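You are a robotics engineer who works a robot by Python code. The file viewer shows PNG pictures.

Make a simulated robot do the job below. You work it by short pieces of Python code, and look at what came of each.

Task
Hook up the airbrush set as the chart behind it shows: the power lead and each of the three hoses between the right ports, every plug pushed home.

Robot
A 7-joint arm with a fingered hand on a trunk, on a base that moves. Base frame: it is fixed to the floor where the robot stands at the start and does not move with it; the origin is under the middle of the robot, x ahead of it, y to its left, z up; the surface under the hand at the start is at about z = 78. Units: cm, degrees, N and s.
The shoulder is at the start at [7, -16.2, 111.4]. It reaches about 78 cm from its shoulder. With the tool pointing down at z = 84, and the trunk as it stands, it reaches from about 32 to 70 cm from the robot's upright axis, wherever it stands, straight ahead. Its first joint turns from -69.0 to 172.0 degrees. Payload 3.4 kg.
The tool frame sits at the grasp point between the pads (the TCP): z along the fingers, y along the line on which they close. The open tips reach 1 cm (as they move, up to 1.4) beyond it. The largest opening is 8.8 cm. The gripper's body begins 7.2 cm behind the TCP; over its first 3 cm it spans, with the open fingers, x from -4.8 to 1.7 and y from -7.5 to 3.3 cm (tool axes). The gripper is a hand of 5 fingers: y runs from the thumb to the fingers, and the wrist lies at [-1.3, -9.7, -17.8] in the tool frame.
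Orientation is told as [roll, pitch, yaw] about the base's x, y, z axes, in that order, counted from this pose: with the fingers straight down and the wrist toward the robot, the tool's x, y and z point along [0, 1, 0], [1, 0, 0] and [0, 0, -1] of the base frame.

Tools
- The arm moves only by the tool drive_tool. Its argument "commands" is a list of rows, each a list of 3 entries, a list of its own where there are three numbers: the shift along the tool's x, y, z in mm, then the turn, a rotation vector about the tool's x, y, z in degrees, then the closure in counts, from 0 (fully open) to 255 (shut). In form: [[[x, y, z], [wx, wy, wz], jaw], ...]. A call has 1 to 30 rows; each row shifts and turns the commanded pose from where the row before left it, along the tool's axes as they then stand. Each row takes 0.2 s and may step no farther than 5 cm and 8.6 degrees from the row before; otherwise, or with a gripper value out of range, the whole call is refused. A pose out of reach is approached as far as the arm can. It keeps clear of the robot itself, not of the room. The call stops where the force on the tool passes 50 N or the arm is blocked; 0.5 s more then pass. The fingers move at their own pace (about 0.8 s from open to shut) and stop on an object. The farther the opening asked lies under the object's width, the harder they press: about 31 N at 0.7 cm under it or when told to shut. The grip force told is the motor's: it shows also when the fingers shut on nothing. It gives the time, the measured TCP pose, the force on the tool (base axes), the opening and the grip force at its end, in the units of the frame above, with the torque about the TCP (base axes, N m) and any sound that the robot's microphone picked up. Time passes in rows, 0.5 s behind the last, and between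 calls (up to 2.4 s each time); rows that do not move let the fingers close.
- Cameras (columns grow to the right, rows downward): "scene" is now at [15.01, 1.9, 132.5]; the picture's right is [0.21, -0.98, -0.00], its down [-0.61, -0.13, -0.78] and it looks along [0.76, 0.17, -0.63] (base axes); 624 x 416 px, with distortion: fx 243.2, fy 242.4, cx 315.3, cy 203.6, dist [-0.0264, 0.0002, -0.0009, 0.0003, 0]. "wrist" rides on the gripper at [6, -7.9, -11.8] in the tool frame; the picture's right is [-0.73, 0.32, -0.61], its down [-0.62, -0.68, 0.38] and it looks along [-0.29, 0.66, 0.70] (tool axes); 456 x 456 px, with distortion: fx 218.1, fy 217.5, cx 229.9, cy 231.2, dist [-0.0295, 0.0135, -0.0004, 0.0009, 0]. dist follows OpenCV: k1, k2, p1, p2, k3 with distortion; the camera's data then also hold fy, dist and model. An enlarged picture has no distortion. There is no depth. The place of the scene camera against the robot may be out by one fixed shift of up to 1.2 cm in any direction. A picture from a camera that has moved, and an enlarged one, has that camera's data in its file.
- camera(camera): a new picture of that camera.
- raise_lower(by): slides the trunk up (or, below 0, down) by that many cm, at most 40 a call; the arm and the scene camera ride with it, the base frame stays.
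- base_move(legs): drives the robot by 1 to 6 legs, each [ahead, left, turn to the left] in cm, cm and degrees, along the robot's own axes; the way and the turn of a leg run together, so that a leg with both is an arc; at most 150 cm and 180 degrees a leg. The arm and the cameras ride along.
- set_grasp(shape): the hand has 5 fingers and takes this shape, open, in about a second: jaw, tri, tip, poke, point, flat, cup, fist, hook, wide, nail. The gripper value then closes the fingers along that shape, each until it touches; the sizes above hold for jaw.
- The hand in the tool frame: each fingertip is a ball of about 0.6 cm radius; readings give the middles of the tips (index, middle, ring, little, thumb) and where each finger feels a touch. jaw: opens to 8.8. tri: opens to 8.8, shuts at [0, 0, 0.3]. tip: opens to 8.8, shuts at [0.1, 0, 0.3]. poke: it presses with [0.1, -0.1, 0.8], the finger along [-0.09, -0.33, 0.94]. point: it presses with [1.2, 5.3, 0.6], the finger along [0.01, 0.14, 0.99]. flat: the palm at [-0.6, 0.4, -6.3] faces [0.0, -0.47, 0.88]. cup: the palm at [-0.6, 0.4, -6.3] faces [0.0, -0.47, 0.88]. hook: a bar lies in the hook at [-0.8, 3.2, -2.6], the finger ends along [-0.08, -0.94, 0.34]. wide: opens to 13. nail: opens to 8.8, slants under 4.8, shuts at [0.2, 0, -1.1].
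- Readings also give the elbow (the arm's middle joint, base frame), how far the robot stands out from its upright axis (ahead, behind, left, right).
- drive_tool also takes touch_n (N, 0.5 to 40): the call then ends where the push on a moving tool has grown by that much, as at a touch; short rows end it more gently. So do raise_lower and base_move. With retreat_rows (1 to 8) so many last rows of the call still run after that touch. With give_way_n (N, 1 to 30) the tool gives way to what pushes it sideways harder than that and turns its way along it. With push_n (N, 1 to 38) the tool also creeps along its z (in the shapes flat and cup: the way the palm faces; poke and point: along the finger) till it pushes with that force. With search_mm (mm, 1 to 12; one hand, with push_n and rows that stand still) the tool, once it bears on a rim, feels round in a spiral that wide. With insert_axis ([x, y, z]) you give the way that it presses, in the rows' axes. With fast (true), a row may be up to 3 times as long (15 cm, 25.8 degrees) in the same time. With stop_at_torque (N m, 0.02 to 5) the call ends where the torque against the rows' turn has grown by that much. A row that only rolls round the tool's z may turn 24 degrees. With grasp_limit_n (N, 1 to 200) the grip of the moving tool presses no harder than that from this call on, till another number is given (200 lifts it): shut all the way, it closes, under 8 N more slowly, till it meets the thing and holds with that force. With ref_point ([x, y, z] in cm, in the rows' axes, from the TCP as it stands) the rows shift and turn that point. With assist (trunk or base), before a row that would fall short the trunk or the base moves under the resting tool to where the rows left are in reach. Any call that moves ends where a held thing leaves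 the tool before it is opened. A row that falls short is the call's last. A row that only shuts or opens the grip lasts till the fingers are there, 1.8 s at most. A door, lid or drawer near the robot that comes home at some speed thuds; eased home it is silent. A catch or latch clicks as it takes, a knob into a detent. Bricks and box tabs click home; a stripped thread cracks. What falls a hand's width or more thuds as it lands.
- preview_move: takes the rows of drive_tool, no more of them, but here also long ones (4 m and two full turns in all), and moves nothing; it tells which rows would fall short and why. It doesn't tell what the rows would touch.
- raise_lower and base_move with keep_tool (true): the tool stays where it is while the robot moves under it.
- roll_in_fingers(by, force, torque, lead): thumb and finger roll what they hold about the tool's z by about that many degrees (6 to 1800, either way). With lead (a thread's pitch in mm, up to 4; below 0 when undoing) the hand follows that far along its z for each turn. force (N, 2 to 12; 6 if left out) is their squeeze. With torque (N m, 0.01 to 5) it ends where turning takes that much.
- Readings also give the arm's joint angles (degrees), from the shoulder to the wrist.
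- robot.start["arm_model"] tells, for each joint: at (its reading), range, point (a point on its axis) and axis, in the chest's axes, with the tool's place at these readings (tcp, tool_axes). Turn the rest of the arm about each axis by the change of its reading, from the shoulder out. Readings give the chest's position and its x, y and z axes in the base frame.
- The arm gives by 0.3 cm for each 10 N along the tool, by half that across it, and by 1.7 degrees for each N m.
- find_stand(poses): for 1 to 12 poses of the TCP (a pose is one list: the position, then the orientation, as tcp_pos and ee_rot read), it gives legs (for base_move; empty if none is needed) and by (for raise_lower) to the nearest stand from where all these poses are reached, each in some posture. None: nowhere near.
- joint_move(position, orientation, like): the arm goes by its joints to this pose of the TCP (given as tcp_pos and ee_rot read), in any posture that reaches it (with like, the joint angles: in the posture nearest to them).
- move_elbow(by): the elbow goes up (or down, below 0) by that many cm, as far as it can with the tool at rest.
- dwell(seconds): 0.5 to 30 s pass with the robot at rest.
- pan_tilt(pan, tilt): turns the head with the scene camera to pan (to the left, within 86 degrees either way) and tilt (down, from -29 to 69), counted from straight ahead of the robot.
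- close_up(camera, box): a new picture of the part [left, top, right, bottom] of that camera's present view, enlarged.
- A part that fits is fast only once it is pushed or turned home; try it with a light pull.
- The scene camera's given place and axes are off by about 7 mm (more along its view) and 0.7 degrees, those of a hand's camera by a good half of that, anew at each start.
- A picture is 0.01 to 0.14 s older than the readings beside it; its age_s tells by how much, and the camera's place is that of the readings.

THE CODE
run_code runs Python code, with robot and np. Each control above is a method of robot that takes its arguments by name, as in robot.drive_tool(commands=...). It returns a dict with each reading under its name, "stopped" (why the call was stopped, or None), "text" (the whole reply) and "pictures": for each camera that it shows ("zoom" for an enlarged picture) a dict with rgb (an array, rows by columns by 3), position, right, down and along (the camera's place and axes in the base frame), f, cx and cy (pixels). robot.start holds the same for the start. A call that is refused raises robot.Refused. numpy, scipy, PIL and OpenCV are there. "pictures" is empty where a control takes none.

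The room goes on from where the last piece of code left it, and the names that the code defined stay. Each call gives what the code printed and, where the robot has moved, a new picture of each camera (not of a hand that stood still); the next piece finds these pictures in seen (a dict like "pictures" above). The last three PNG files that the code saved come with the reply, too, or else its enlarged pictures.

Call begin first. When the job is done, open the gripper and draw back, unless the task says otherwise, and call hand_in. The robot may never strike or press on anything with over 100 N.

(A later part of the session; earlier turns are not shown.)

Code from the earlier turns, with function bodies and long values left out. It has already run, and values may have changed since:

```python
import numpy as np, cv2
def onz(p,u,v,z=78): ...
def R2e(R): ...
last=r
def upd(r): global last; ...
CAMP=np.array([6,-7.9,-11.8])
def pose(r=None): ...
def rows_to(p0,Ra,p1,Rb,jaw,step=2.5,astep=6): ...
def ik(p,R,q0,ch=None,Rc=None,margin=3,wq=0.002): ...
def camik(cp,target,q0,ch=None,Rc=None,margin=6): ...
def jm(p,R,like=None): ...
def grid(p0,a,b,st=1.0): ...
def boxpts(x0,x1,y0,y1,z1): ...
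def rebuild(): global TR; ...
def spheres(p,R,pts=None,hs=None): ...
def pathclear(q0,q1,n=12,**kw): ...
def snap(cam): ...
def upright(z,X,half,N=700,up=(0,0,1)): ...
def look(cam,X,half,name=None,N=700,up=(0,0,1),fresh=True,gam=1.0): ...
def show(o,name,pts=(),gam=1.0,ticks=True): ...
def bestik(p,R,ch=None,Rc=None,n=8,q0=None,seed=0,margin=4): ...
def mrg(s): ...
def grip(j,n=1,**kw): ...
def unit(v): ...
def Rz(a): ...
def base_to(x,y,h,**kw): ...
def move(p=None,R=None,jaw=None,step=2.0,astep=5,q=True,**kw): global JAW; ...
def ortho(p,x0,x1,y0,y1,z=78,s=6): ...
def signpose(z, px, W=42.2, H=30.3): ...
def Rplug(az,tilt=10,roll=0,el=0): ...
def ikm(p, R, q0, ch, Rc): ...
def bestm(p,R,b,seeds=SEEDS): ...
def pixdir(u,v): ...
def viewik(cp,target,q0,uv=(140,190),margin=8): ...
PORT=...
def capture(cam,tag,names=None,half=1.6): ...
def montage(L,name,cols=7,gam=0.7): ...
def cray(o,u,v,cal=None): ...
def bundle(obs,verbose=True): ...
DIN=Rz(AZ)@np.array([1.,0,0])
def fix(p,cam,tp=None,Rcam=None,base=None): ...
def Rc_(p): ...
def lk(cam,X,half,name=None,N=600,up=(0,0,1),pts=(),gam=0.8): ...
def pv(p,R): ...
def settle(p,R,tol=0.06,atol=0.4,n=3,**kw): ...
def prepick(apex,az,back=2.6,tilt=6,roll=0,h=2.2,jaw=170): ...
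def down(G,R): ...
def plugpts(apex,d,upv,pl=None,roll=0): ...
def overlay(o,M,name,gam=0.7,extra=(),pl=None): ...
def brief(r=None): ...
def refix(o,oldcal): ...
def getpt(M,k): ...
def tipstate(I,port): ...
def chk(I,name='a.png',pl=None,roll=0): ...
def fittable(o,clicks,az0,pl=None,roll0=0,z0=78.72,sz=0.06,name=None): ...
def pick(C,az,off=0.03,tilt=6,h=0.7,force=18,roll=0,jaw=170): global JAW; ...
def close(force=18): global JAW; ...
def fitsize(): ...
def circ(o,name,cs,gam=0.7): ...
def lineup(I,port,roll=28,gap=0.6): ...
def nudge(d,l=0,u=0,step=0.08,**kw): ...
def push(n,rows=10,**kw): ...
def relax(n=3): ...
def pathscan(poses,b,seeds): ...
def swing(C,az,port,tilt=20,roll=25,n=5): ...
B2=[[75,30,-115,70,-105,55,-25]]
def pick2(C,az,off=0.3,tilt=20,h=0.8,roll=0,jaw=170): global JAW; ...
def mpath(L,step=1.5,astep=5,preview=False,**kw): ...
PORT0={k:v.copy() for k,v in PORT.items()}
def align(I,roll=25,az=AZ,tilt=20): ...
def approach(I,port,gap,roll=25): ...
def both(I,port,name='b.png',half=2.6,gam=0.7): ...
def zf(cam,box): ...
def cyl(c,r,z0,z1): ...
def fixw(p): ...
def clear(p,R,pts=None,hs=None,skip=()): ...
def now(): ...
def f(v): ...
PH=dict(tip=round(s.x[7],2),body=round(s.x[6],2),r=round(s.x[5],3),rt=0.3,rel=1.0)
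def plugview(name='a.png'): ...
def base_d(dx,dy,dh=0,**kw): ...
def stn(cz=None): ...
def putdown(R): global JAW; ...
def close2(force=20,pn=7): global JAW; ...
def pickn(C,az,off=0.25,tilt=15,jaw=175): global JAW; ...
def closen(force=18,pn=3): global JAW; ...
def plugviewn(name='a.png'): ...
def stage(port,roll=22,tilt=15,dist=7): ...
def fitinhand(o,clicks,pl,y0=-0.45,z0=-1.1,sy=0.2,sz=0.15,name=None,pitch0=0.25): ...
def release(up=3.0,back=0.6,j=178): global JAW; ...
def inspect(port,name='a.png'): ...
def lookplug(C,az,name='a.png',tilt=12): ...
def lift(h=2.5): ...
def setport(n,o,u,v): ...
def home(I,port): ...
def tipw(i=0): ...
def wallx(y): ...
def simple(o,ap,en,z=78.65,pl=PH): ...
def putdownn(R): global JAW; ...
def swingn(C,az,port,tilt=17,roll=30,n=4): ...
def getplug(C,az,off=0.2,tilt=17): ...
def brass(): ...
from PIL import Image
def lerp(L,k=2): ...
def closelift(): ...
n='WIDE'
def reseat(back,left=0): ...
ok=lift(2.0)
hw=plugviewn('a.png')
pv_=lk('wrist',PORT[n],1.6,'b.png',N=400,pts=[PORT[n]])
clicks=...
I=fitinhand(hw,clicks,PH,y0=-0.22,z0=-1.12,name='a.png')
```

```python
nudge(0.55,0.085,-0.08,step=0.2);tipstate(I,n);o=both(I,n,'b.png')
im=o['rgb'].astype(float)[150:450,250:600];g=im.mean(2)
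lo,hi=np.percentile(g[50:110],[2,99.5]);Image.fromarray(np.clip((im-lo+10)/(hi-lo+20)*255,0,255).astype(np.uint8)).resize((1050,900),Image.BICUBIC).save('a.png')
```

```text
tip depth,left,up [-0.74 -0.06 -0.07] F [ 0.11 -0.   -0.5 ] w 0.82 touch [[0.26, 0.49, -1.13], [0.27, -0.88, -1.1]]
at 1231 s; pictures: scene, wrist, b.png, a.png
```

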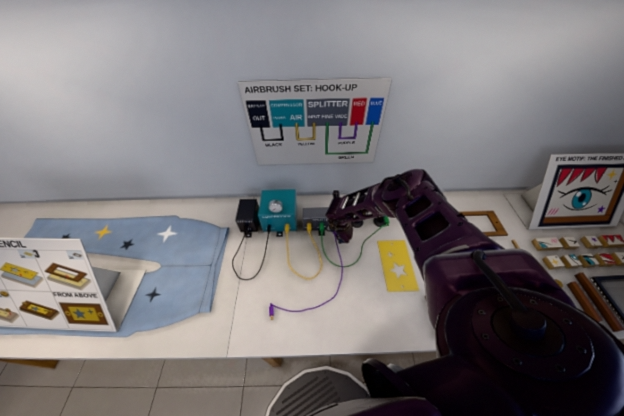

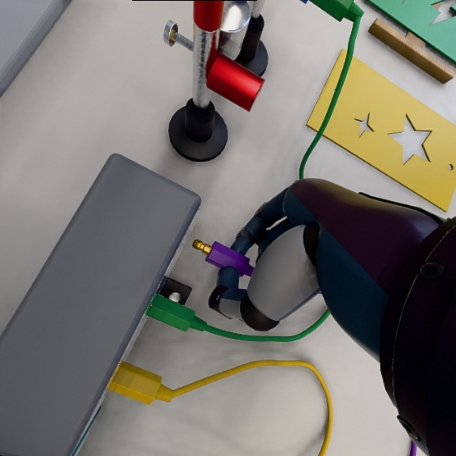

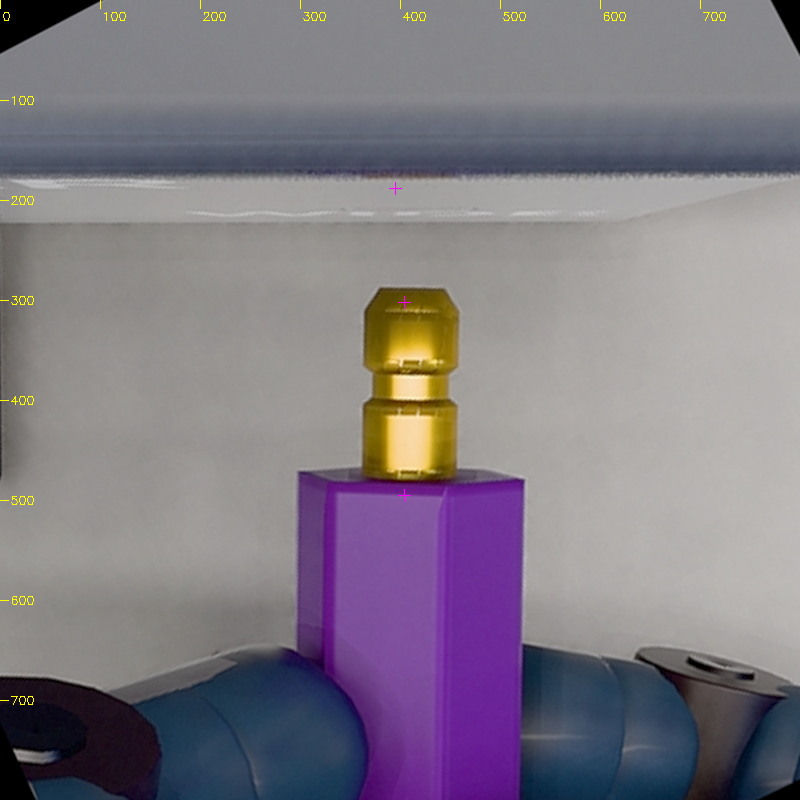

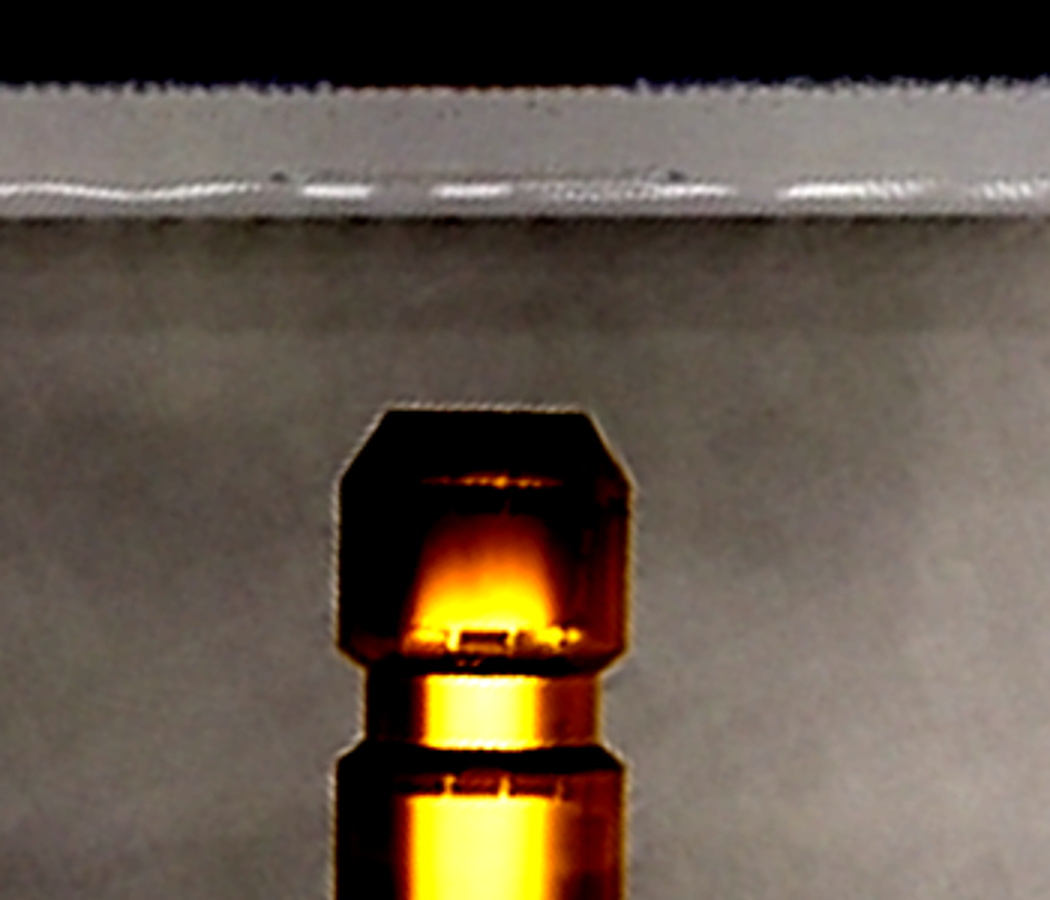

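```python
nudge(0.3,0.01,0.0,step=0.15)
nudge(1.0,step=0.07,touch_n=3);tipstate(I,n);o=both(I,n,'b.png');print(last['finger_force'])
```

```text
stopped in row 12: the force on the tool changed by as much as was ask
tip depth,left,up [ 0.35 -0.09 -0.07] F [-2.33 -0.85 -0.64] w 0.73 touch [[0.43, 0.53, -1.0], [0.37, -0.84, -1.26]]
11.6
at 1236 s; pictures: scene, wrist, b.png
```

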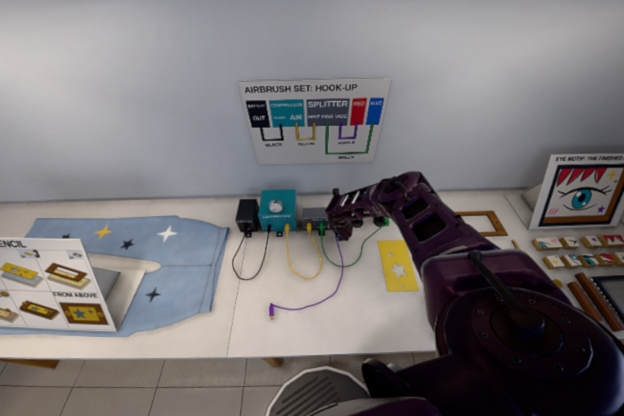

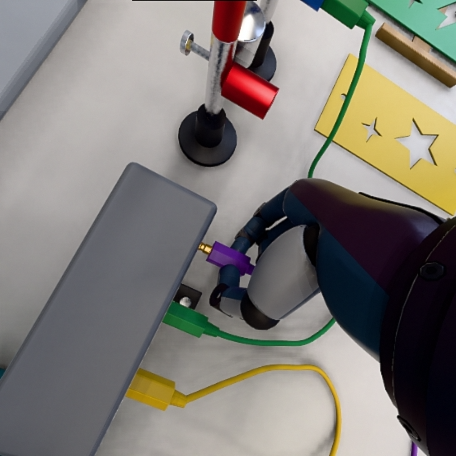

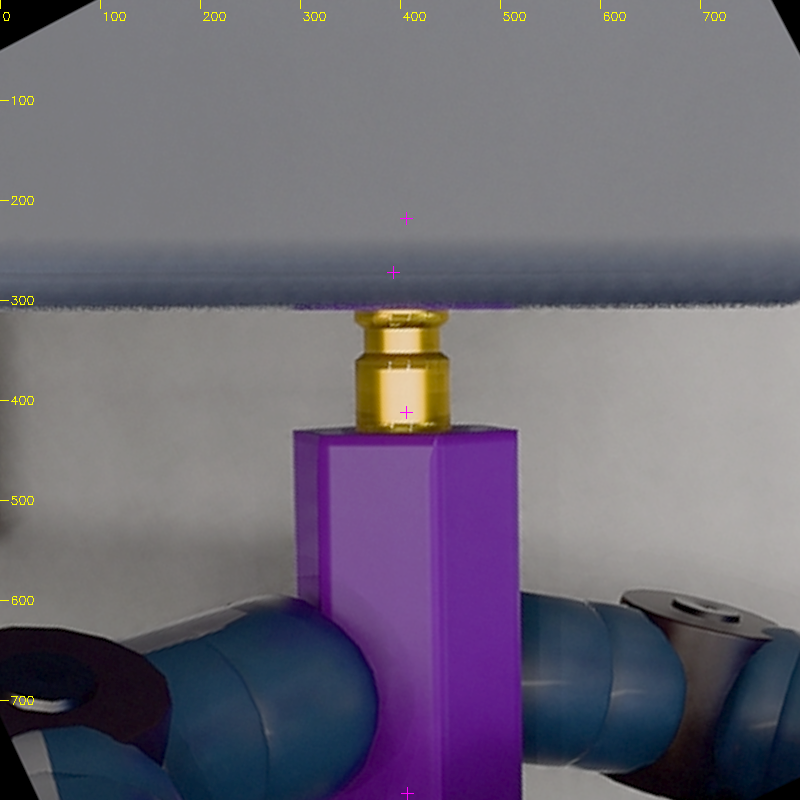

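```python
nudge(0.3,step=0.05,touch_n=5);print(last['finger_force'])
print(home(I,n));brief()
```

```text
18.2
tip depth,left,up [ 0.96 -0.01 -0.32] F [-7.81 -0.21  0.01] w 0.57 touch [[0.34, 0.62, -1.1], [0.09, -0.73, -1.19]]
    heard : snap
tip depth,left,up [ 1.58  0.11 -0.14] F [-13.45   1.04   0.78] w 0.65 touch [[0.33, 0.48, -1.13], [0.19, -0.87, -1.2]]
snap
t 1242.7 tcp [78.03, -12.52, 81.45] rot [13.2, 31.9, -98.5] F [-13.35, 1.91, 0.78] w 0.65 ff 20.9 stop None
   q [57.7, 35.3, -113.1, 43.3, -95.2, 39.8, -26.6] elb [55.81, -20.33, 120.01] base [16.43, -3.91, 25.3] chz 134.97
    touch : [[0.33, 0.48, -1.13], None, None, None, [0.19, -0.87, -1.2]]
    heard : snap
at 1243 s; pictures: scene, wrist, a.png, b.png
```

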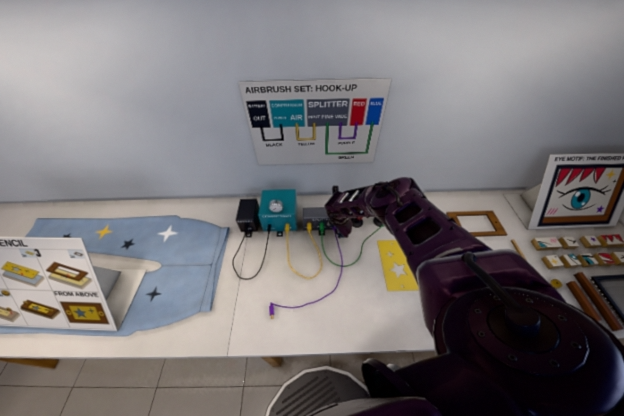

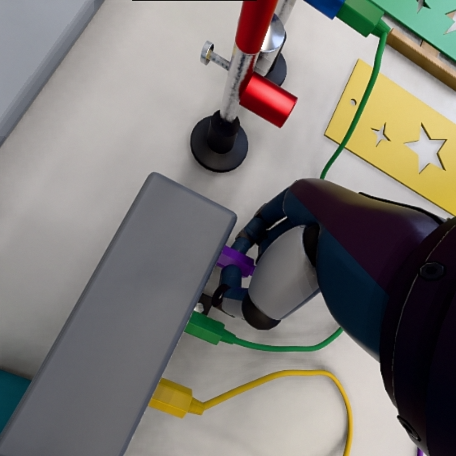

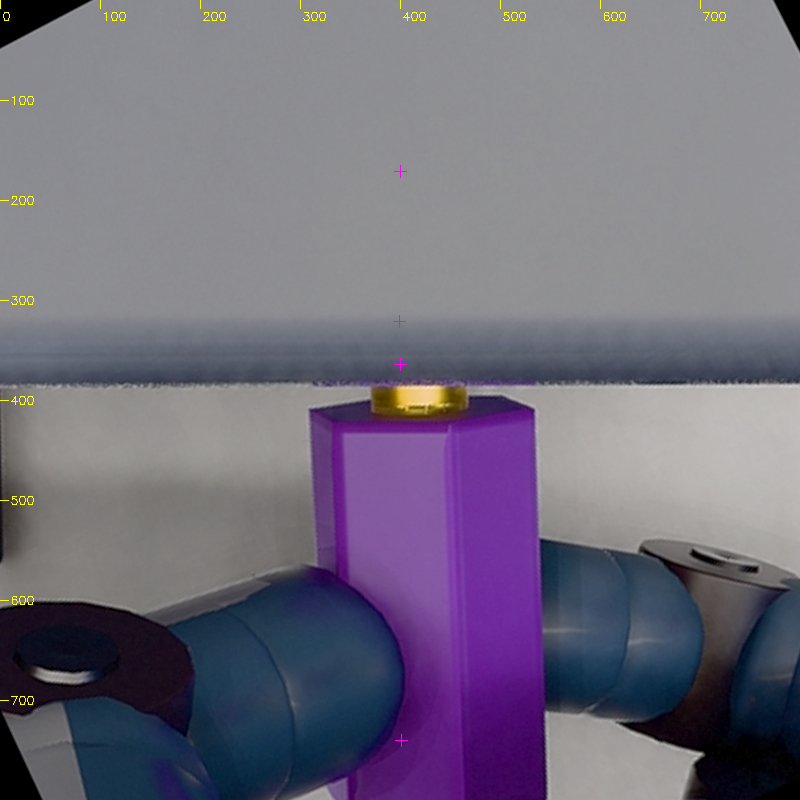

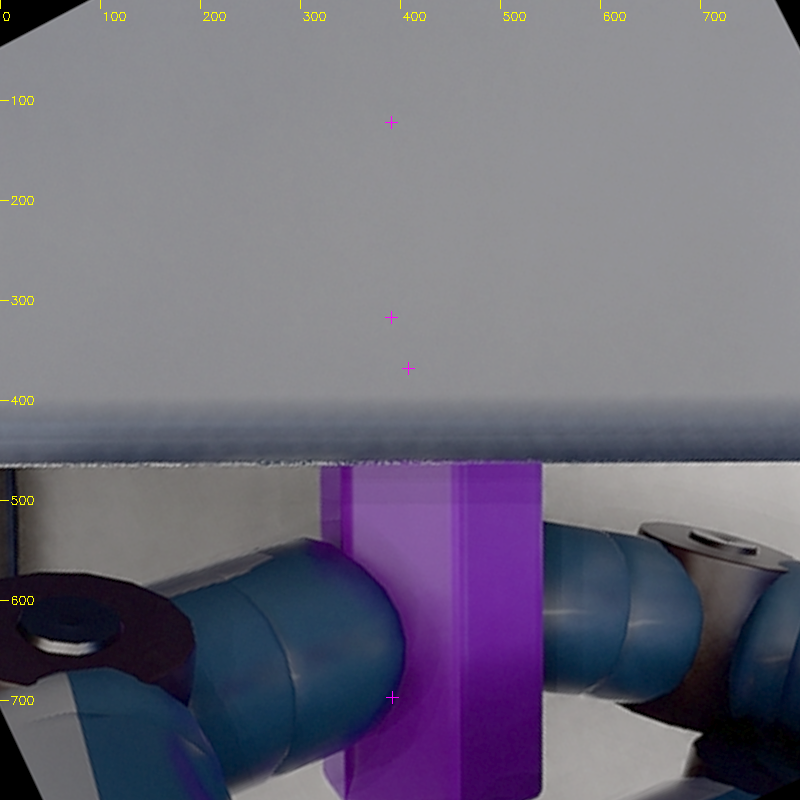

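```python
relax();release(up=3.5,back=0.5);o=inspect(n,'a.png')
p,R=pose();move(p+[-4,0,6],R,step=1.2,q=False,touch_n=5);upd(robot.dwell(seconds=0.5));brief()
z=zf('scene',[250,260,370,340]);Image.fromarray(z['rgb']).save('b.png')
```

```text
relaxed [-1.87, 0.79, -0.4]
t 1255.9 tcp [70.99, -14.12, 90.34] rot [13.3, 32.0, -98.6] F [-0.17, -0.05, 0.12] w 2.62 ff 0.0 stop None
   q [72.2, 57.8, -118.2, 92.2, -119.6, 52.0, 3.8] elb [55.97, -30.38, 128.15] base [16.44, -3.91, 25.2] chz 135.12
at 1256 s; pictures: scene, wrist, a.png, b.png
```

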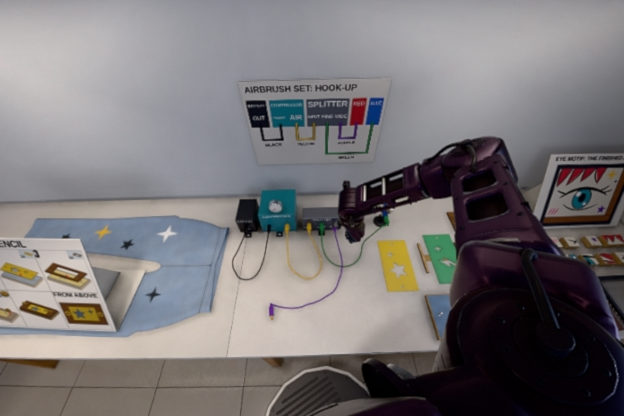

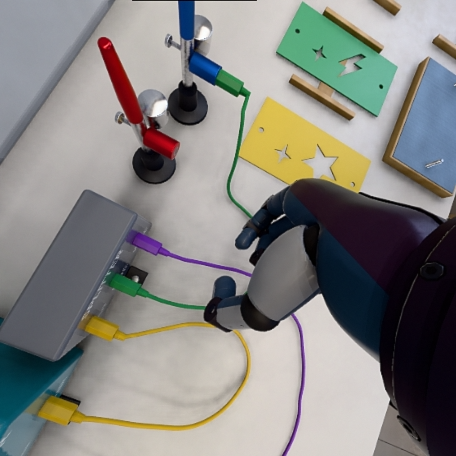

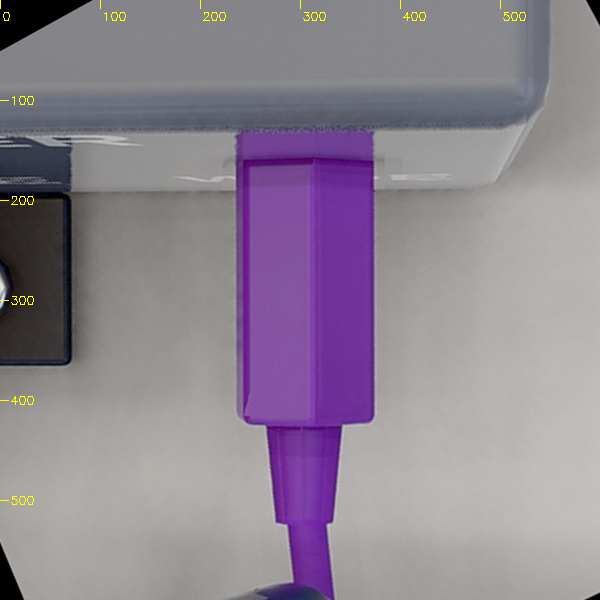

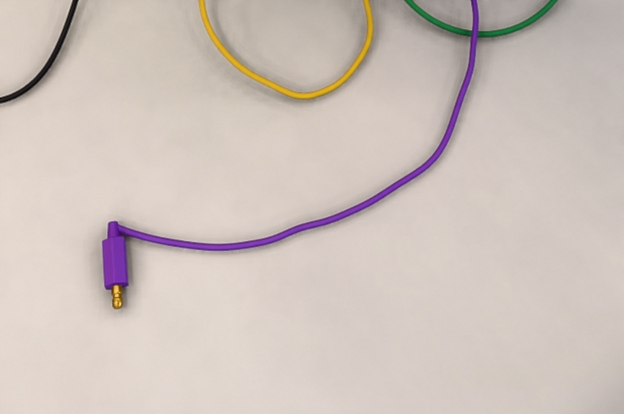

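```python
C,az=simple(z,(117,307),(113,222))
if az>0: az-=360
n='RED'
LP=[(np.array([C[0],C[1],77.6]),Rplug(az,16,0)),(np.array([48,0,81]),Rplug(-178,16,0)),(np.array([44,-10,81]),Rplug(-165,16,0)),(np.array([46,-16,81.5]),Rplug(-120,16,0)),(np.array([52,-20,82]),Rplug(-75,16,5)),(np.array([62,-22,83]),Rplug(-35,16,15)),stage('RED',27,16),stage('RED',27,16,1.3)]
for b in [(16.4,-3.9,25.2,135),(14,-3.9,25.2,135),(12,-3.9,25.2,135),(16,-12,25,135),(12,2,25,135)]:
    r_=pathscan(lerp(LP,2),b,B2)
    print(b,None if r_ is None else (r_[0],[list(map(int,q)) for q in r_[1][::2]]))
    r_=pathscan(lerp(LP[:4],2),b,[[57,25,-115,73,-63,52,90]])
    print('   first',None if r_ is None else (r_[0],[list(map(int,q)) for q in r_[1][::2]]))
```

```text
[52.16  9.18 78.65] -175.52994261195022 4.771218006014551
(16.4, -3.9, 25.2, 135) (15, [[43, 25, -98, 58, -58, 28, 113], [45, 45, -107, 87, -69, 15, 127], [38, 56, -104, 92, -60, 23, 100], [50, 51, -114, 84, -68, 51, 75], [58, 46, -122, 85, -92, 64, 59], [59, 52, -120, 88, -120, 64, 34], [58, 58, -112, 77, -125, 44, -6], [60, 50, -112, 58, -108, 41, -24]])
   first (30, [[43, 25, -98, 58, -58, 28, 113], [45, 45, -107, 87, -69, 15, 127], [38, 56, -104, 92, -60, 23, 100], [50, 51, -114, 84, -68, 51, 75]])
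(14, -3.9, 25.2, 135) (15, [[43, 22, -95, 50, -53, 34, 107], [46, 44, -106, 83, -59, 19, 117], [41, 55, -105, 88, -53, 26, 94], [52, 49, -115, 79, -63, 53, 70], [59, 45, -122, 80, -88, 65, 54], [60, 50, -120, 82, -116, 63, 29], [59, 55, -112, 70, -119, 43, -13], [59, 46, -111, 47, -99, 40, -35]])
   first (28, [[43, 22, -95, 50, -53, 34, 107], [46, 44, -106, 83, -59, 19, 117], [41, 55, -105, 88, -53, 26, 94], [52, 49, -115, 79, -63, 53, 70]])
(12, -3.9, 25.2, 135) (15, [[44, 20, -94, 42, -49, 38, 102], [47, 43, -106, 78, -52, 22, 111], [43, 54, -106, 84, -48, 29, 90], [53, 48, -116, 74, -60, 56, 67], [59, 43, -122, 75, -85, 66, 49], [61, 49, -119, 77, -113, 62, 24], [58, 52, -110, 63, -114, 42, -20], [55, 41, -101, 34, -97, 43, -47]])
   first (25, [[44, 20, -94, 42, -49, 38, 102], [47, 43, -106, 78, -52, 22, 111], [43, 54, -106, 84, -48, 29, 90], [53, 48, -116, 74, -60, 56, 67]])
(16, -12, 25, 135) (14, [[42, 8, -90, 37, -61, 36, 112], [52, 31, -114, 80, -71, 12, 139], [44, 45, -108, 90, -72, 21, 120], [53, 40, -115, 81, -67, 51, 83], [61, 33, -124, 80, -85, 66, 63], [63, 39, -123, 84, -113, 67, 39], [62, 47, -114, 76, -124, 50, 1], [62, 41, -112, 57, -110, 46, -17]])
   first (30, [[42, 8, -90, 37, -61, 36, 112], [52, 31, -114, 80, -71, 12, 139], [44, 45, -108, 90, -72, 21, 120], [53, 40, -115, 81, -67, 51, 83]])
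(12, 2, 25, 135) (16, [[43, 29, -97, 51, -45, 36, 97], [45, 50, -105, 80, -43, 24, 98], [40, 60, -106, 82, -40, 33, 77], [51, 54, -116, 73, -59, 57, 59], [57, 50, -121, 75, -88, 65, 44], [58, 55, -117, 76, -115, 59, 19], [56, 56, -109, 59, -108, 37, -30], [54, 41, -109, 23, -76, 38, -65]])
   first (24, [[43, 29, -97, 51, -45, 36, 97], [45, 50, -105, 80, -43, 24, 98], [40, 60, -106, 82, -40, 33, 77], [51, 54, -116, 73, -59, 57, 59]])
at 1256 s; pictures: none, as the robot has not moved
```

```python
Lx=[((62,-16,88),Rplug(-35,16,15)),((53,-15,87),Rplug(-80,16,4)),((50,-8,86),Rplug(-125,14,0)),((53,2,85),Rplug(-160,14,0)),((55.3,9.4,84),Rplug(az,12,0))]
mpath(Lx,preview=True)
mpath(Lx,step=1.5,touch_n=6)
tw=lookplug(C,az,'a.png');brief()
```

```text
every row is in reach

t 1274.7 tcp [55.31, 9.14, 83.79] rot [12.1, 0.4, 94.8] F [-0.8, -0.5, 0.9] w 2.62 ff 0.1 stop None
   q [55.7, 32.3, -107.7, 75.7, -67.0, 22.4, 131.4] elb [55.84, -18.79, 118.79] base [16.44, -3.91, 25.2] chz 134.87
t 1276.5 tcp [55.23, 9.48, 81.56] rot [11.9, -0.2, 94.4] F [0.23, -0.05, -0.56] w 2.62 ff 0.1 stop None
   q [50.6, 29.9, -103.0, 68.9, -63.8, 24.0, 124.0] elb [54.65, -18.02, 116.77] base [16.44, -3.91, 25.2] chz 134.94
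at 1277 s; pictures: scene, wrist, a.png
```

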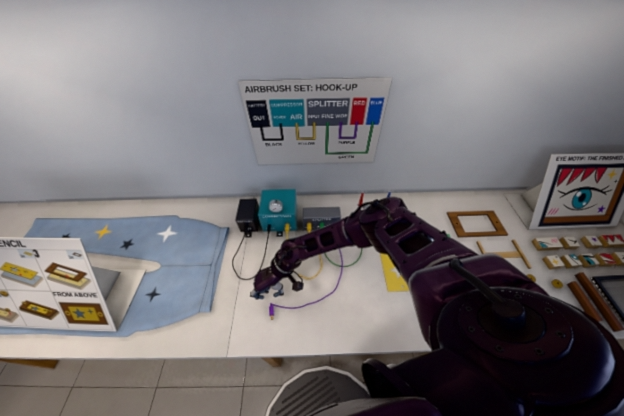

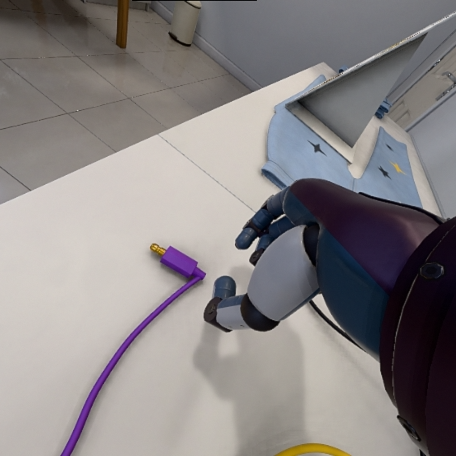

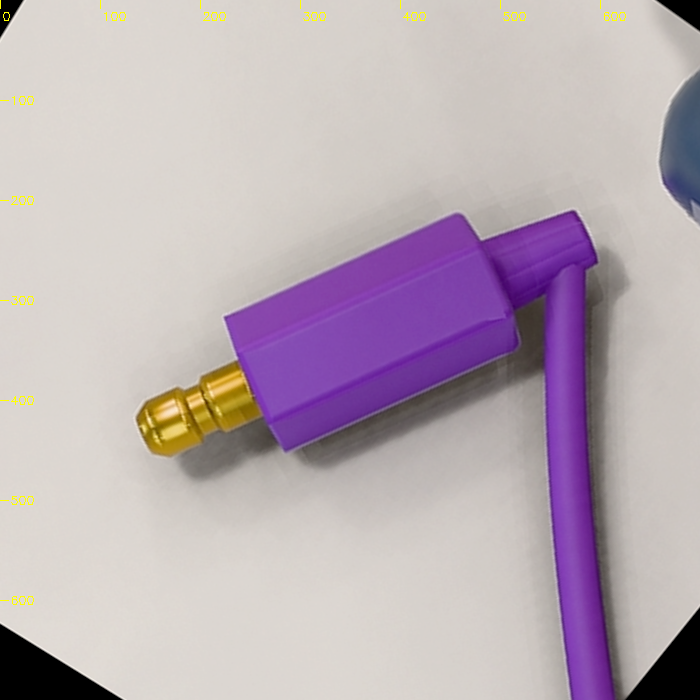

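```python
clicks={'f2':(225,317),'f1':(236,354),'f0':(264,423),'f5':(286,452),'b2':(461,211),'b1':(477,247),'b0':(509,316),'b5':(521,348),'apex':(139,434)}
C,az=fittable(tw,clicks,az,pl=PH,roll0=30,z0=78.65)
for uv in [(565,300),(565,400),(570,500),(579,600),(591,690)]:
    print(Rz(-az)@(onz(tw,*uv,78.45)-C))
```

```text
centre [52.43  9.29 78.62] az,el,roll [-176.5    -1.51   30.14] res 0.9
[-1.9   0.43 -0.17]
[-1.47  1.43 -0.17]
[-1.1   2.4  -0.17]
[-0.79  3.33 -0.17]
[-0.55  4.15 -0.17]
at 1277 s; pictures: none, as the robot has not moved
```

```python
G,R=pickn(C,az,off=0.3,tilt=16,jaw=187)
o=plugviewn('a.png');brief()
```

```text
err [0.06 0.07 0.57] 0.3 stopped in row 19: the force on the tool changed by as much as was asked; the commanded pose now lies on the row's line, as far along as the tool got
down [52.56  9.61 77.73] err (along,left,up) [-0.05 -0.11  0.19] [-0.29, 0.4, 1.38] [None, None, None, None, [-0.19, -1.43, -0.58]]
t 1284.0 tcp [52.56, 9.61, 77.73] rot [16.0, 0.1, 93.7] F [-0.29, 0.4, 1.38] w 2.42 ff 0.0 stop None
   q [42.7, 24.5, -97.0, 57.8, -58.5, 28.3, 114.6] elb [51.71, -16.48, 113.41] base [16.44, -3.91, 25.2] chz 134.94
    touch : [None, None, None, None, [-0.19, -1.43, -0.58]]
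at 1284 s; pictures: scene, wrist, a.png
```

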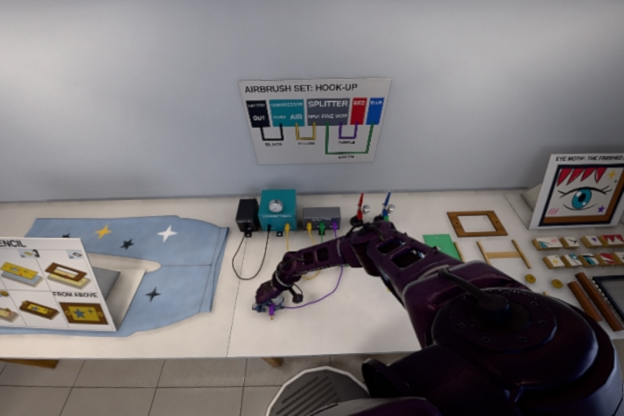

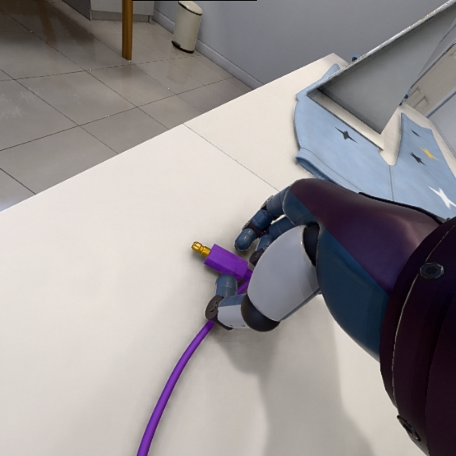

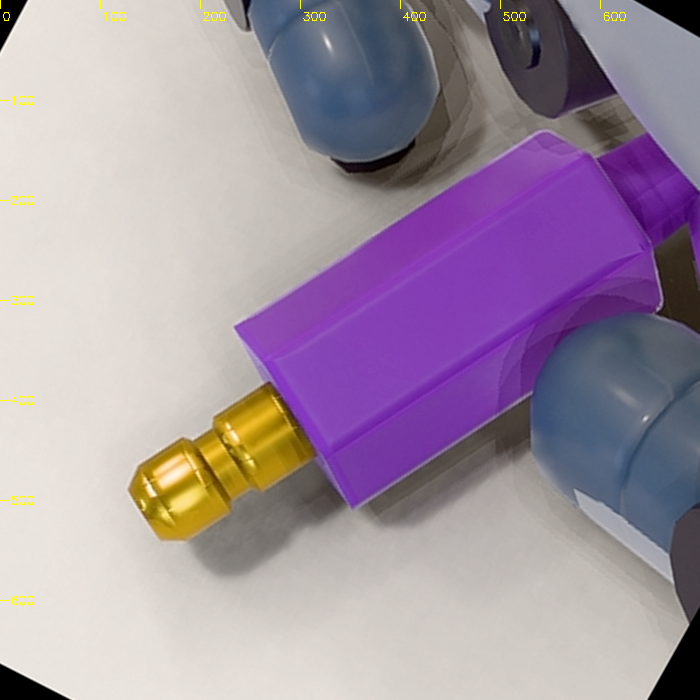

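```python
closelift()
```

```text
[52.58, 9.65, 77.68] 1.2 6.2 [-0.01, -1.26, 2.4] [[0.33, 0.47, -1.27], None, None, None, [0.19, -0.9, -1.15]]
[52.57, 9.64, 77.7] 0.81 14.7 [0.21, 0.27, 1.73] [[0.25, 0.78, -1.09], [-0.64, -0.23, -5.09], [-2.03, -0.36, -5.44], [-3.17, -0.42, -5.88], [0.19, -1.26, -1.22]] [[0.3, 0.43, -1.24], None, None, None, [0.13, -0.88, -0.99]]
0.65 17.5 [[0.29, 0.33, -1.08], None, None, None, [0.11, -0.95, -1.13]]
ok True [[0.3, 0.73, -1.06], [-0.64, -0.23, -5.09], [-2.03, -0.36, -5.44], [-3.17, -0.42, -5.88], [0.12, -1.28, -1.25]]
at 1291 s; pictures: scene, wrist, a.png
```

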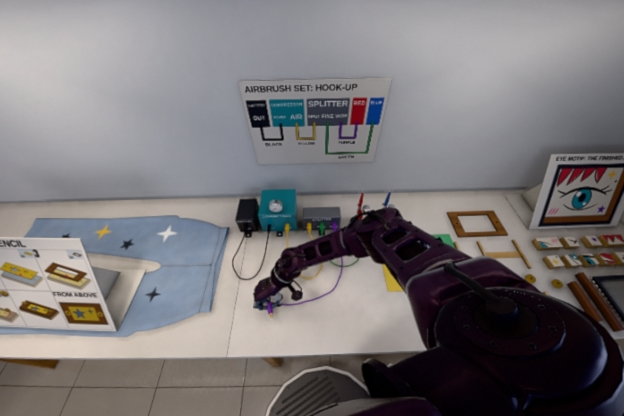

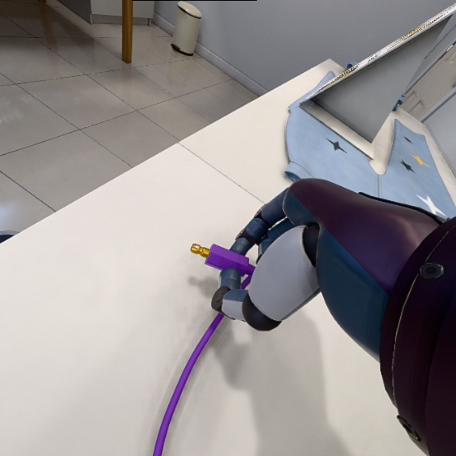

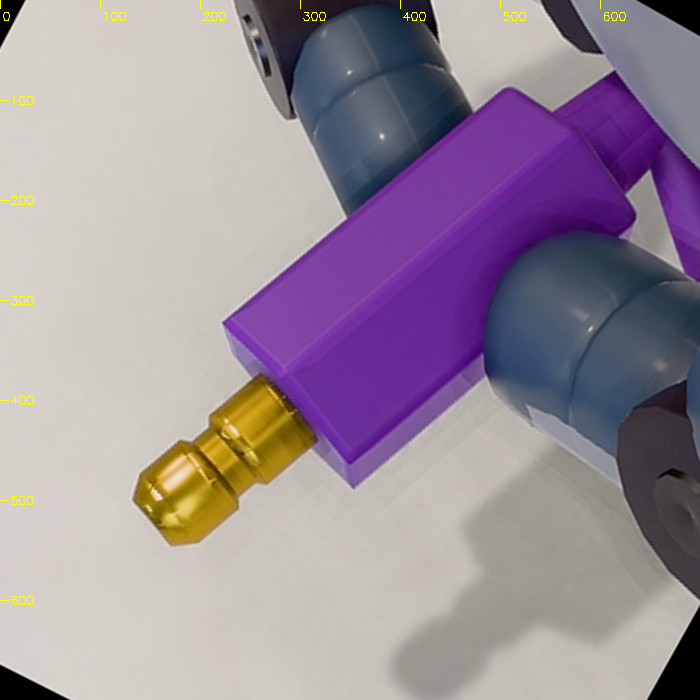

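```python
Lx=[((46.5,5,80.3),Rplug(-185,16,0)),((43.5,-3,80.3),Rplug(-180,16,0)),((43,-11,80.3),Rplug(-165,16,0)),((44.5,-17,80.7),Rplug(-120,16,0))]
mpath(Lx,preview=True)
mpath(Lx,step=1,astep=3,touch_n=4);upd(robot.dwell(seconds=0.5))
o=plugviewn('a.png');print(last['mean force'],last['grip_width'],last['finger_force'])
```

```text
every row is in reach

t 1305.2 tcp [44.52, -16.9, 80.63] rot [15.8, -0.1, 149.5] F [-0.5, 0.7, -0.5] w 0.61 ff 17.7 stop None
   q [40.1, 53.8, -102.8, 86.0, -75.7, 53.0, 77.6] elb [51.32, -31.12, 118.71] base [16.44, -3.91, 25.2] chz 134.87
    touch : [[0.3, 0.42, -1.08], None, None, None, [0.07, -0.97, -1.07]]
[-0.04, -0.46, -0.25] 0.61 18.1
at 1306 s; pictures: scene, wrist, a.png
```

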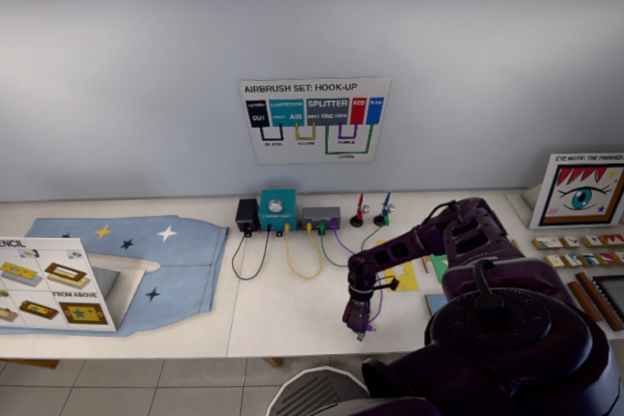

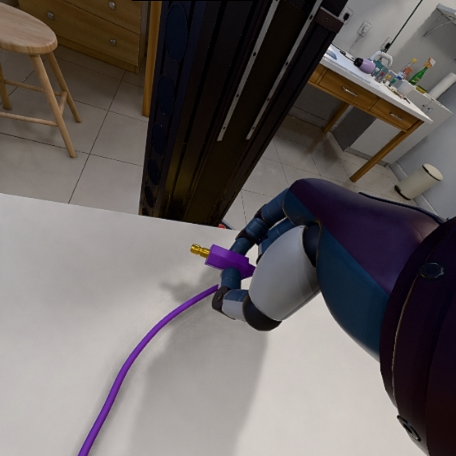

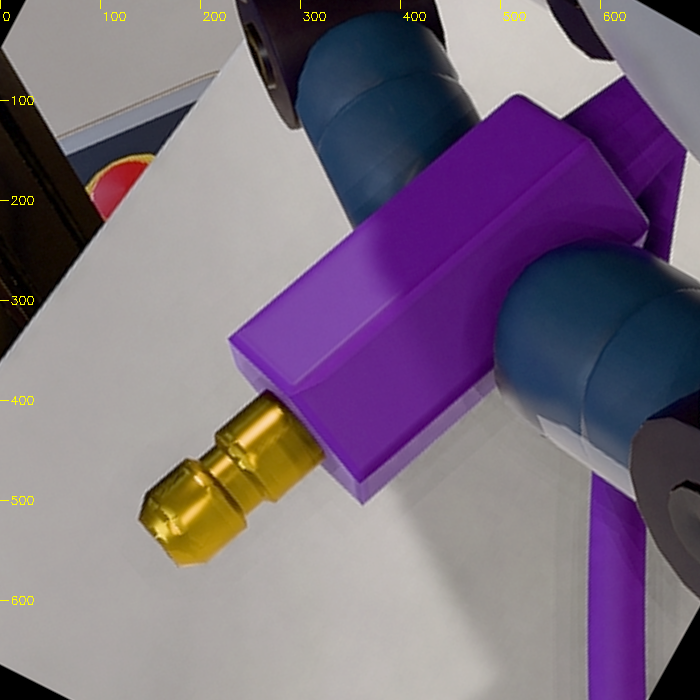

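```python
Lx=[((45,-15,86),Rplug(-135,16,0)),((45,-15,92),Rplug(-135,16,0))]
mpath(Lx,preview=True)
mpath(Lx,step=1,astep=3,touch_n=4);upd(robot.dwell(seconds=0.5))
Lx=[((47,-20,91),Rplug(-95,16,6)),((52,-23,89),Rplug(-60,16,14)),((61,-23,86),Rplug(-25,16,22)),stage('RED',27,16,8)]
mpath(Lx,preview=True)
print(last['grip_width'],last['finger_force'])
```

```text
every row is in reach

t 1310.9 tcp [45.06, -15.12, 92.18] rot [15.9, -0.1, 135.2] F [0.1, 0.4, -0.7] w 0.61 ff 17.8 stop None
   q [48.6, 70.0, -98.7, 111.3, -76.2, 53.8, 99.5] elb [50.17, -36.56, 125.97] base [16.44, -3.91, 25.2] chz 134.87
    touch : [[0.34, 0.38, -1.13], None, None, None, [0.09, -0.88, -1.04]]
every row is in reach

0.61 17.9
at 1311 s; pictures: scene, wrist
```

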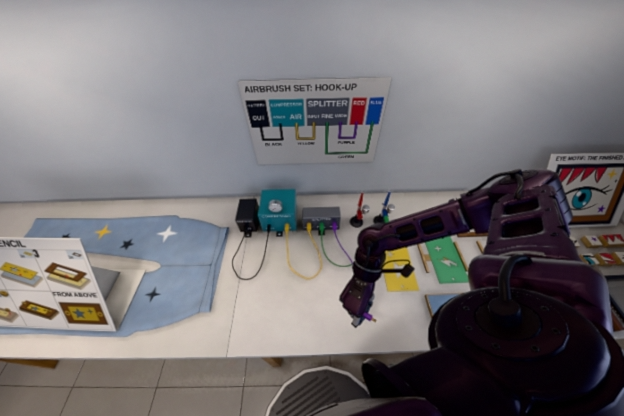

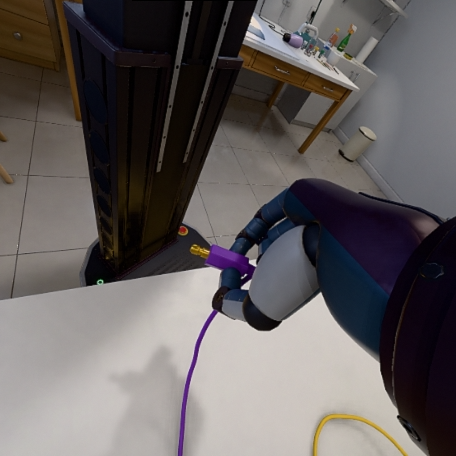

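```python
mpath(Lx[:2],step=1,astep=3,touch_n=4)
if last['grip_width']>0.45 and not last['stopped']:
    mpath(Lx[2:],step=1,astep=3,touch_n=4)
upd(robot.dwell(seconds=0.6))
hw=plugviewn('a.png');pv_=lk('wrist',PORT[n],2,'b.png',N=500,pts=[PORT[n]]);print(last.get('touch'),last['grip_width'],PORT[n])
```

```text
t 1317.1 tcp [51.85, -22.94, 88.85] rot [15.8, 13.8, -149.7] F [0.9, -0.7, -0.5] w 0.6 ff 17.6 stop None
   q [60.6, 63.5, -117.9, 113.4, -116.2, 73.1, 63.9] elb [53.27, -33.76, 125.99] base [16.44, -3.91, 25.2] chz 134.84
    touch : [[0.31, 0.43, -1.07], None, None, None, [0.06, -0.92, -1.11]]
t 1326.0 tcp [70.85, -21.6, 84.43] rot [16.3, 27.0, -93.9] F [0.7, 0.4, 0.0] w 0.6 ff 17.8 stop None
   q [63.9, 57.6, -122.0, 81.1, -126.5, 42.0, 1.7] elb [54.76, -31.22, 125.45] base [16.44, -3.91, 25.2] chz 135.03
    touch : [[0.39, 0.4, -1.13], None, None, None, [0.16, -0.88, -1.05]]
[[0.28, 0.48, -1.14], None, None, None, [0.15, -0.86, -1.07]] 0.6 [ 78.66 -22.03  85.65]
at 1327 s; pictures: scene, wrist, a.png, b.png
```

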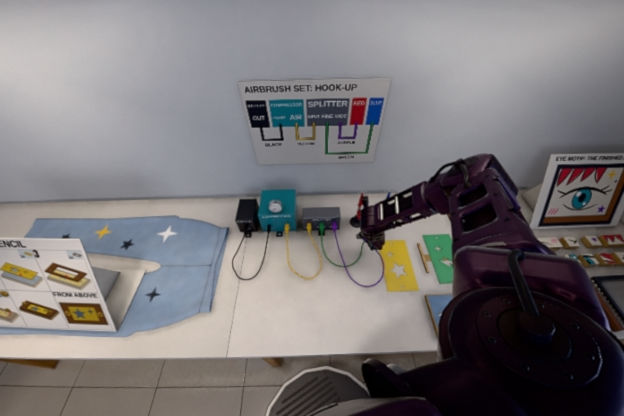

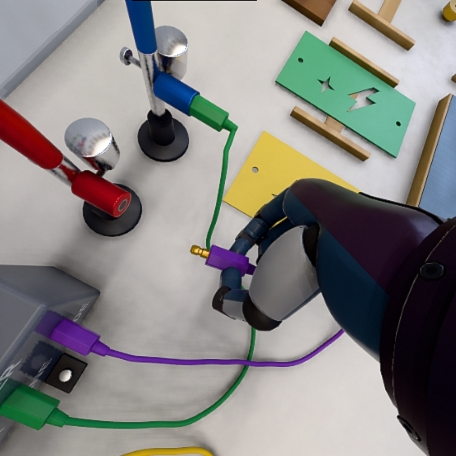

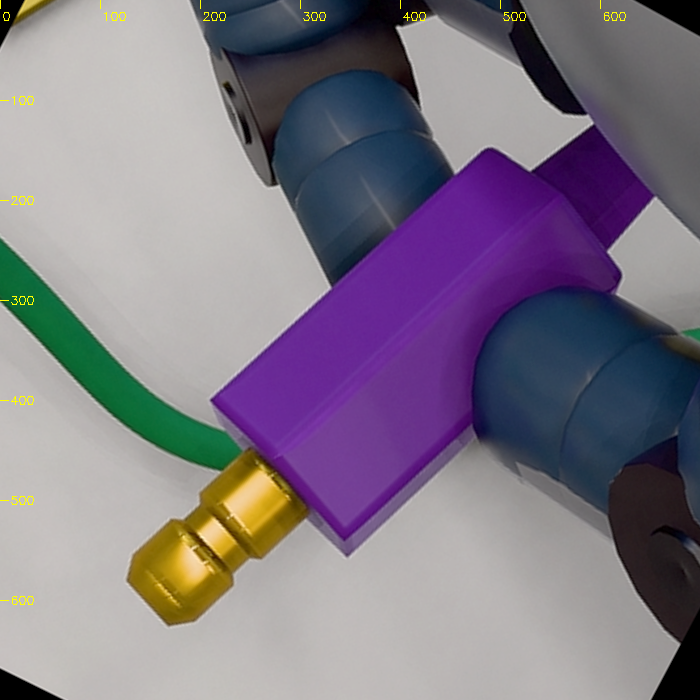

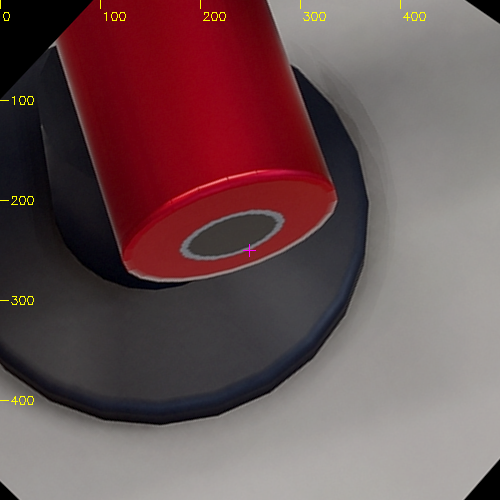

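```python
clicks={'f2':(210,401),'f1':(274,455),'f0':(345,540),'f5':(348,558),'b2':(490,146),'b1':(560,190),'b0':(622,276),'apex':(145,601)}
I=fitinhand(hw,clicks,PH,y0=-0.24,z0=-1.1,name='a.png');print(I)
PORT0[n][2]=85.55
setport(n,pv_,231,236);print(PORT[n])
for roll in (18,22,27):
    Ri=align(I,roll);Pf=PORT[n]+DIN*1.7-Ri@I['apex'];print(roll,Pf,'cam',Pf+Ri@CAMP,clear(Pf,Ri),'knuckle',Pf+Ri@np.array([0,5.5,-5]),Pf+Ri@np.array([1.7,3.3,-8]))
```

```text
F [ 1.87 -0.7  -0.3 ] grip from front 1.74 yaw,pitch [-9.89 19.42] roll 11.4 c [-0.42 -0.87] res 1.8
{'F': array([ 1.87, -0.7 , -0.3 ]), 'd': array([ 0.93, -0.16,  0.33]), 'apex': array([ 3.04, -0.91,  0.11])}
[0.19 0.1  0.  ]
[ 78.86 -21.95  85.55]
18 [ 77.55 -21.99  84.56] cam [ 80.74 -19.09  99.36] {'spl': 3.5, 'red': 0.9, 'blue': 4.3, 'table': 5.1} knuckle [ 74.61 -28.17  87.45] [ 75.62 -27.31  91.32]
22 [ 77.55 -21.92  84.55] cam [ 80.67 -20.05  99.53] {'spl': 3.6, 'red': 1.0, 'blue': 4.2, 'table': 4.9} knuckle [ 74.6  -28.29  87.  ] [ 75.6  -27.7   90.92]
27 [ 77.56 -21.83  84.55] cam [ 80.59 -21.28  99.65] {'spl': 3.7, 'red': 1.0, 'blue': 4.2, 'table': 4.8} knuckle [ 74.6  -28.39  86.41] [ 75.57 -28.14  90.38]
at 1327 s; pictures: a.png
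```

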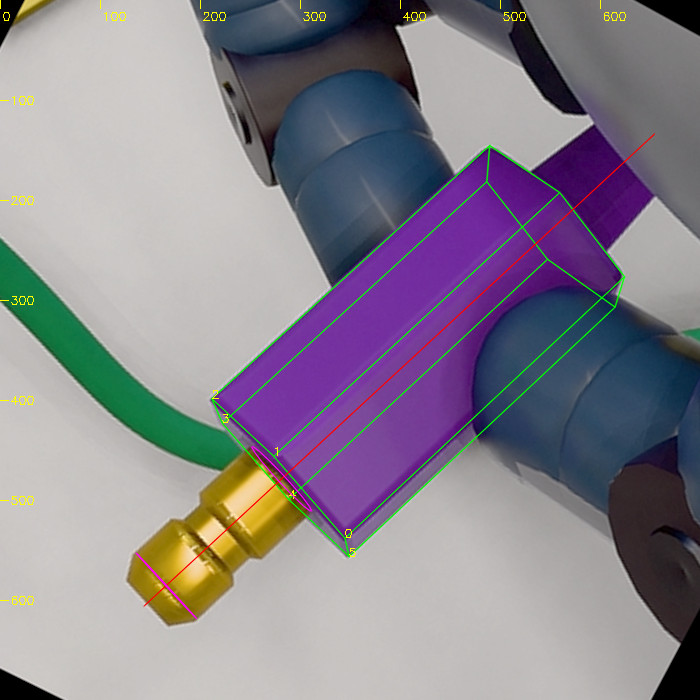

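```python
approach(I,n,1.2,20);o=both(I,n);brief()
```

```text
tip depth,left,up [-1.07  0.06  0.07] F [-0.19 -0.24 -0.18] w 0.6 touch [[0.26, 0.32, -1.08], [0.09, -0.93, -1.08]]
t 1329.3 tcp [74.79, -21.73, 84.62] rot [16.2, 19.6, -103.4] F [-0.21, -0.23, -0.18] w 0.6 ff 18.0 stop None
   q [64.5, 49.1, -120.3, 67.7, -114.5, 51.4, -1.8] elb [56.32, -26.46, 124.25] base [16.44, -3.91, 25.2] chz 135.03
    touch : [[0.26, 0.32, -1.08], None, None, None, [0.09, -0.93, -1.08]]
at 1329 s; pictures: scene, wrist, b.png
```

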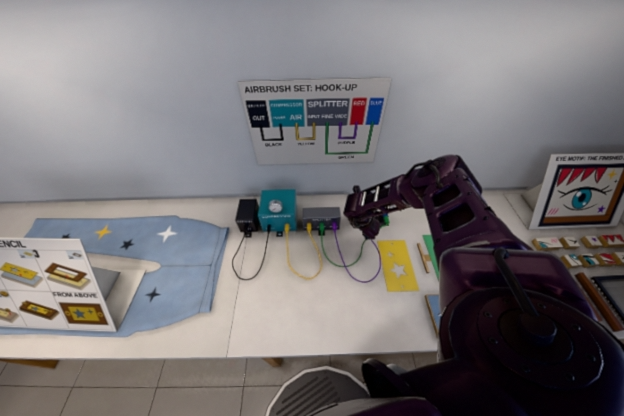

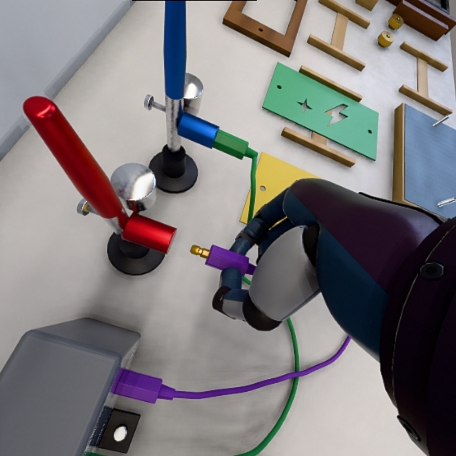

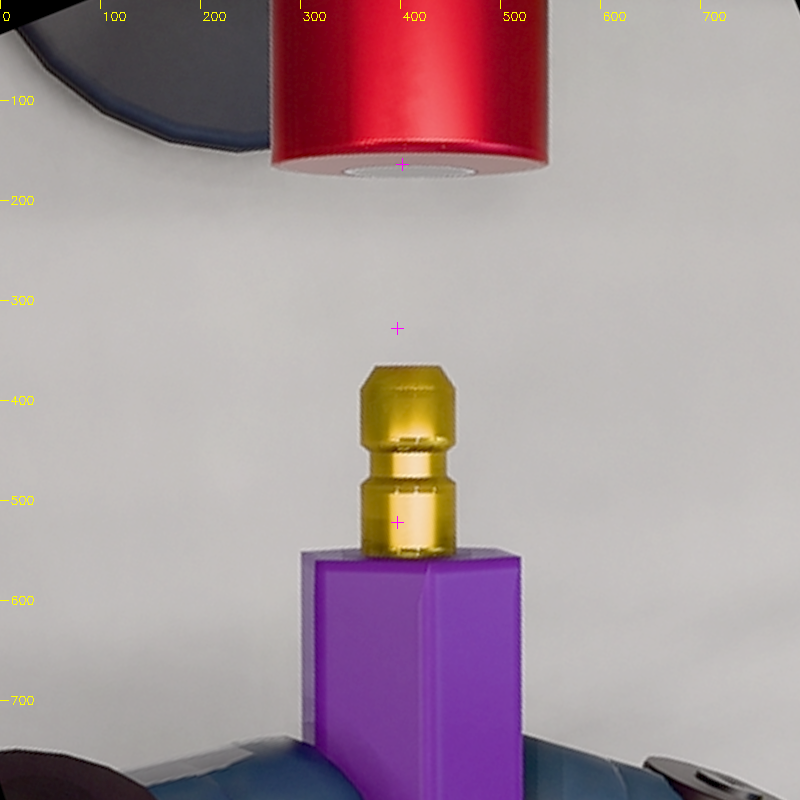

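```python
nudge(0.9,0,0,step=0.2);tipstate(I,n);both(I,n,'a.png')
nudge(1.0,step=0.07,touch_n=3);tipstate(I,n);o=both(I,n,'b.png')
```

```text
tip depth,left,up [-0.22  0.08 -0.  ] F [-0.12  0.3   0.14] w 0.6 touch [[0.31, 0.38, -1.04], [0.12, -0.95, -1.14]]
stopped in row 14: the force on the tool changed by as much as was ask
tip depth,left,up [0.28 0.02 0.2 ] F [-0.93 -0.7  -0.61] w 0.55 touch [[0.4, 0.52, -0.95], [0.2, -0.78, -0.98]]
at 1335 s; pictures: scene, wrist, a.png, b.png
```

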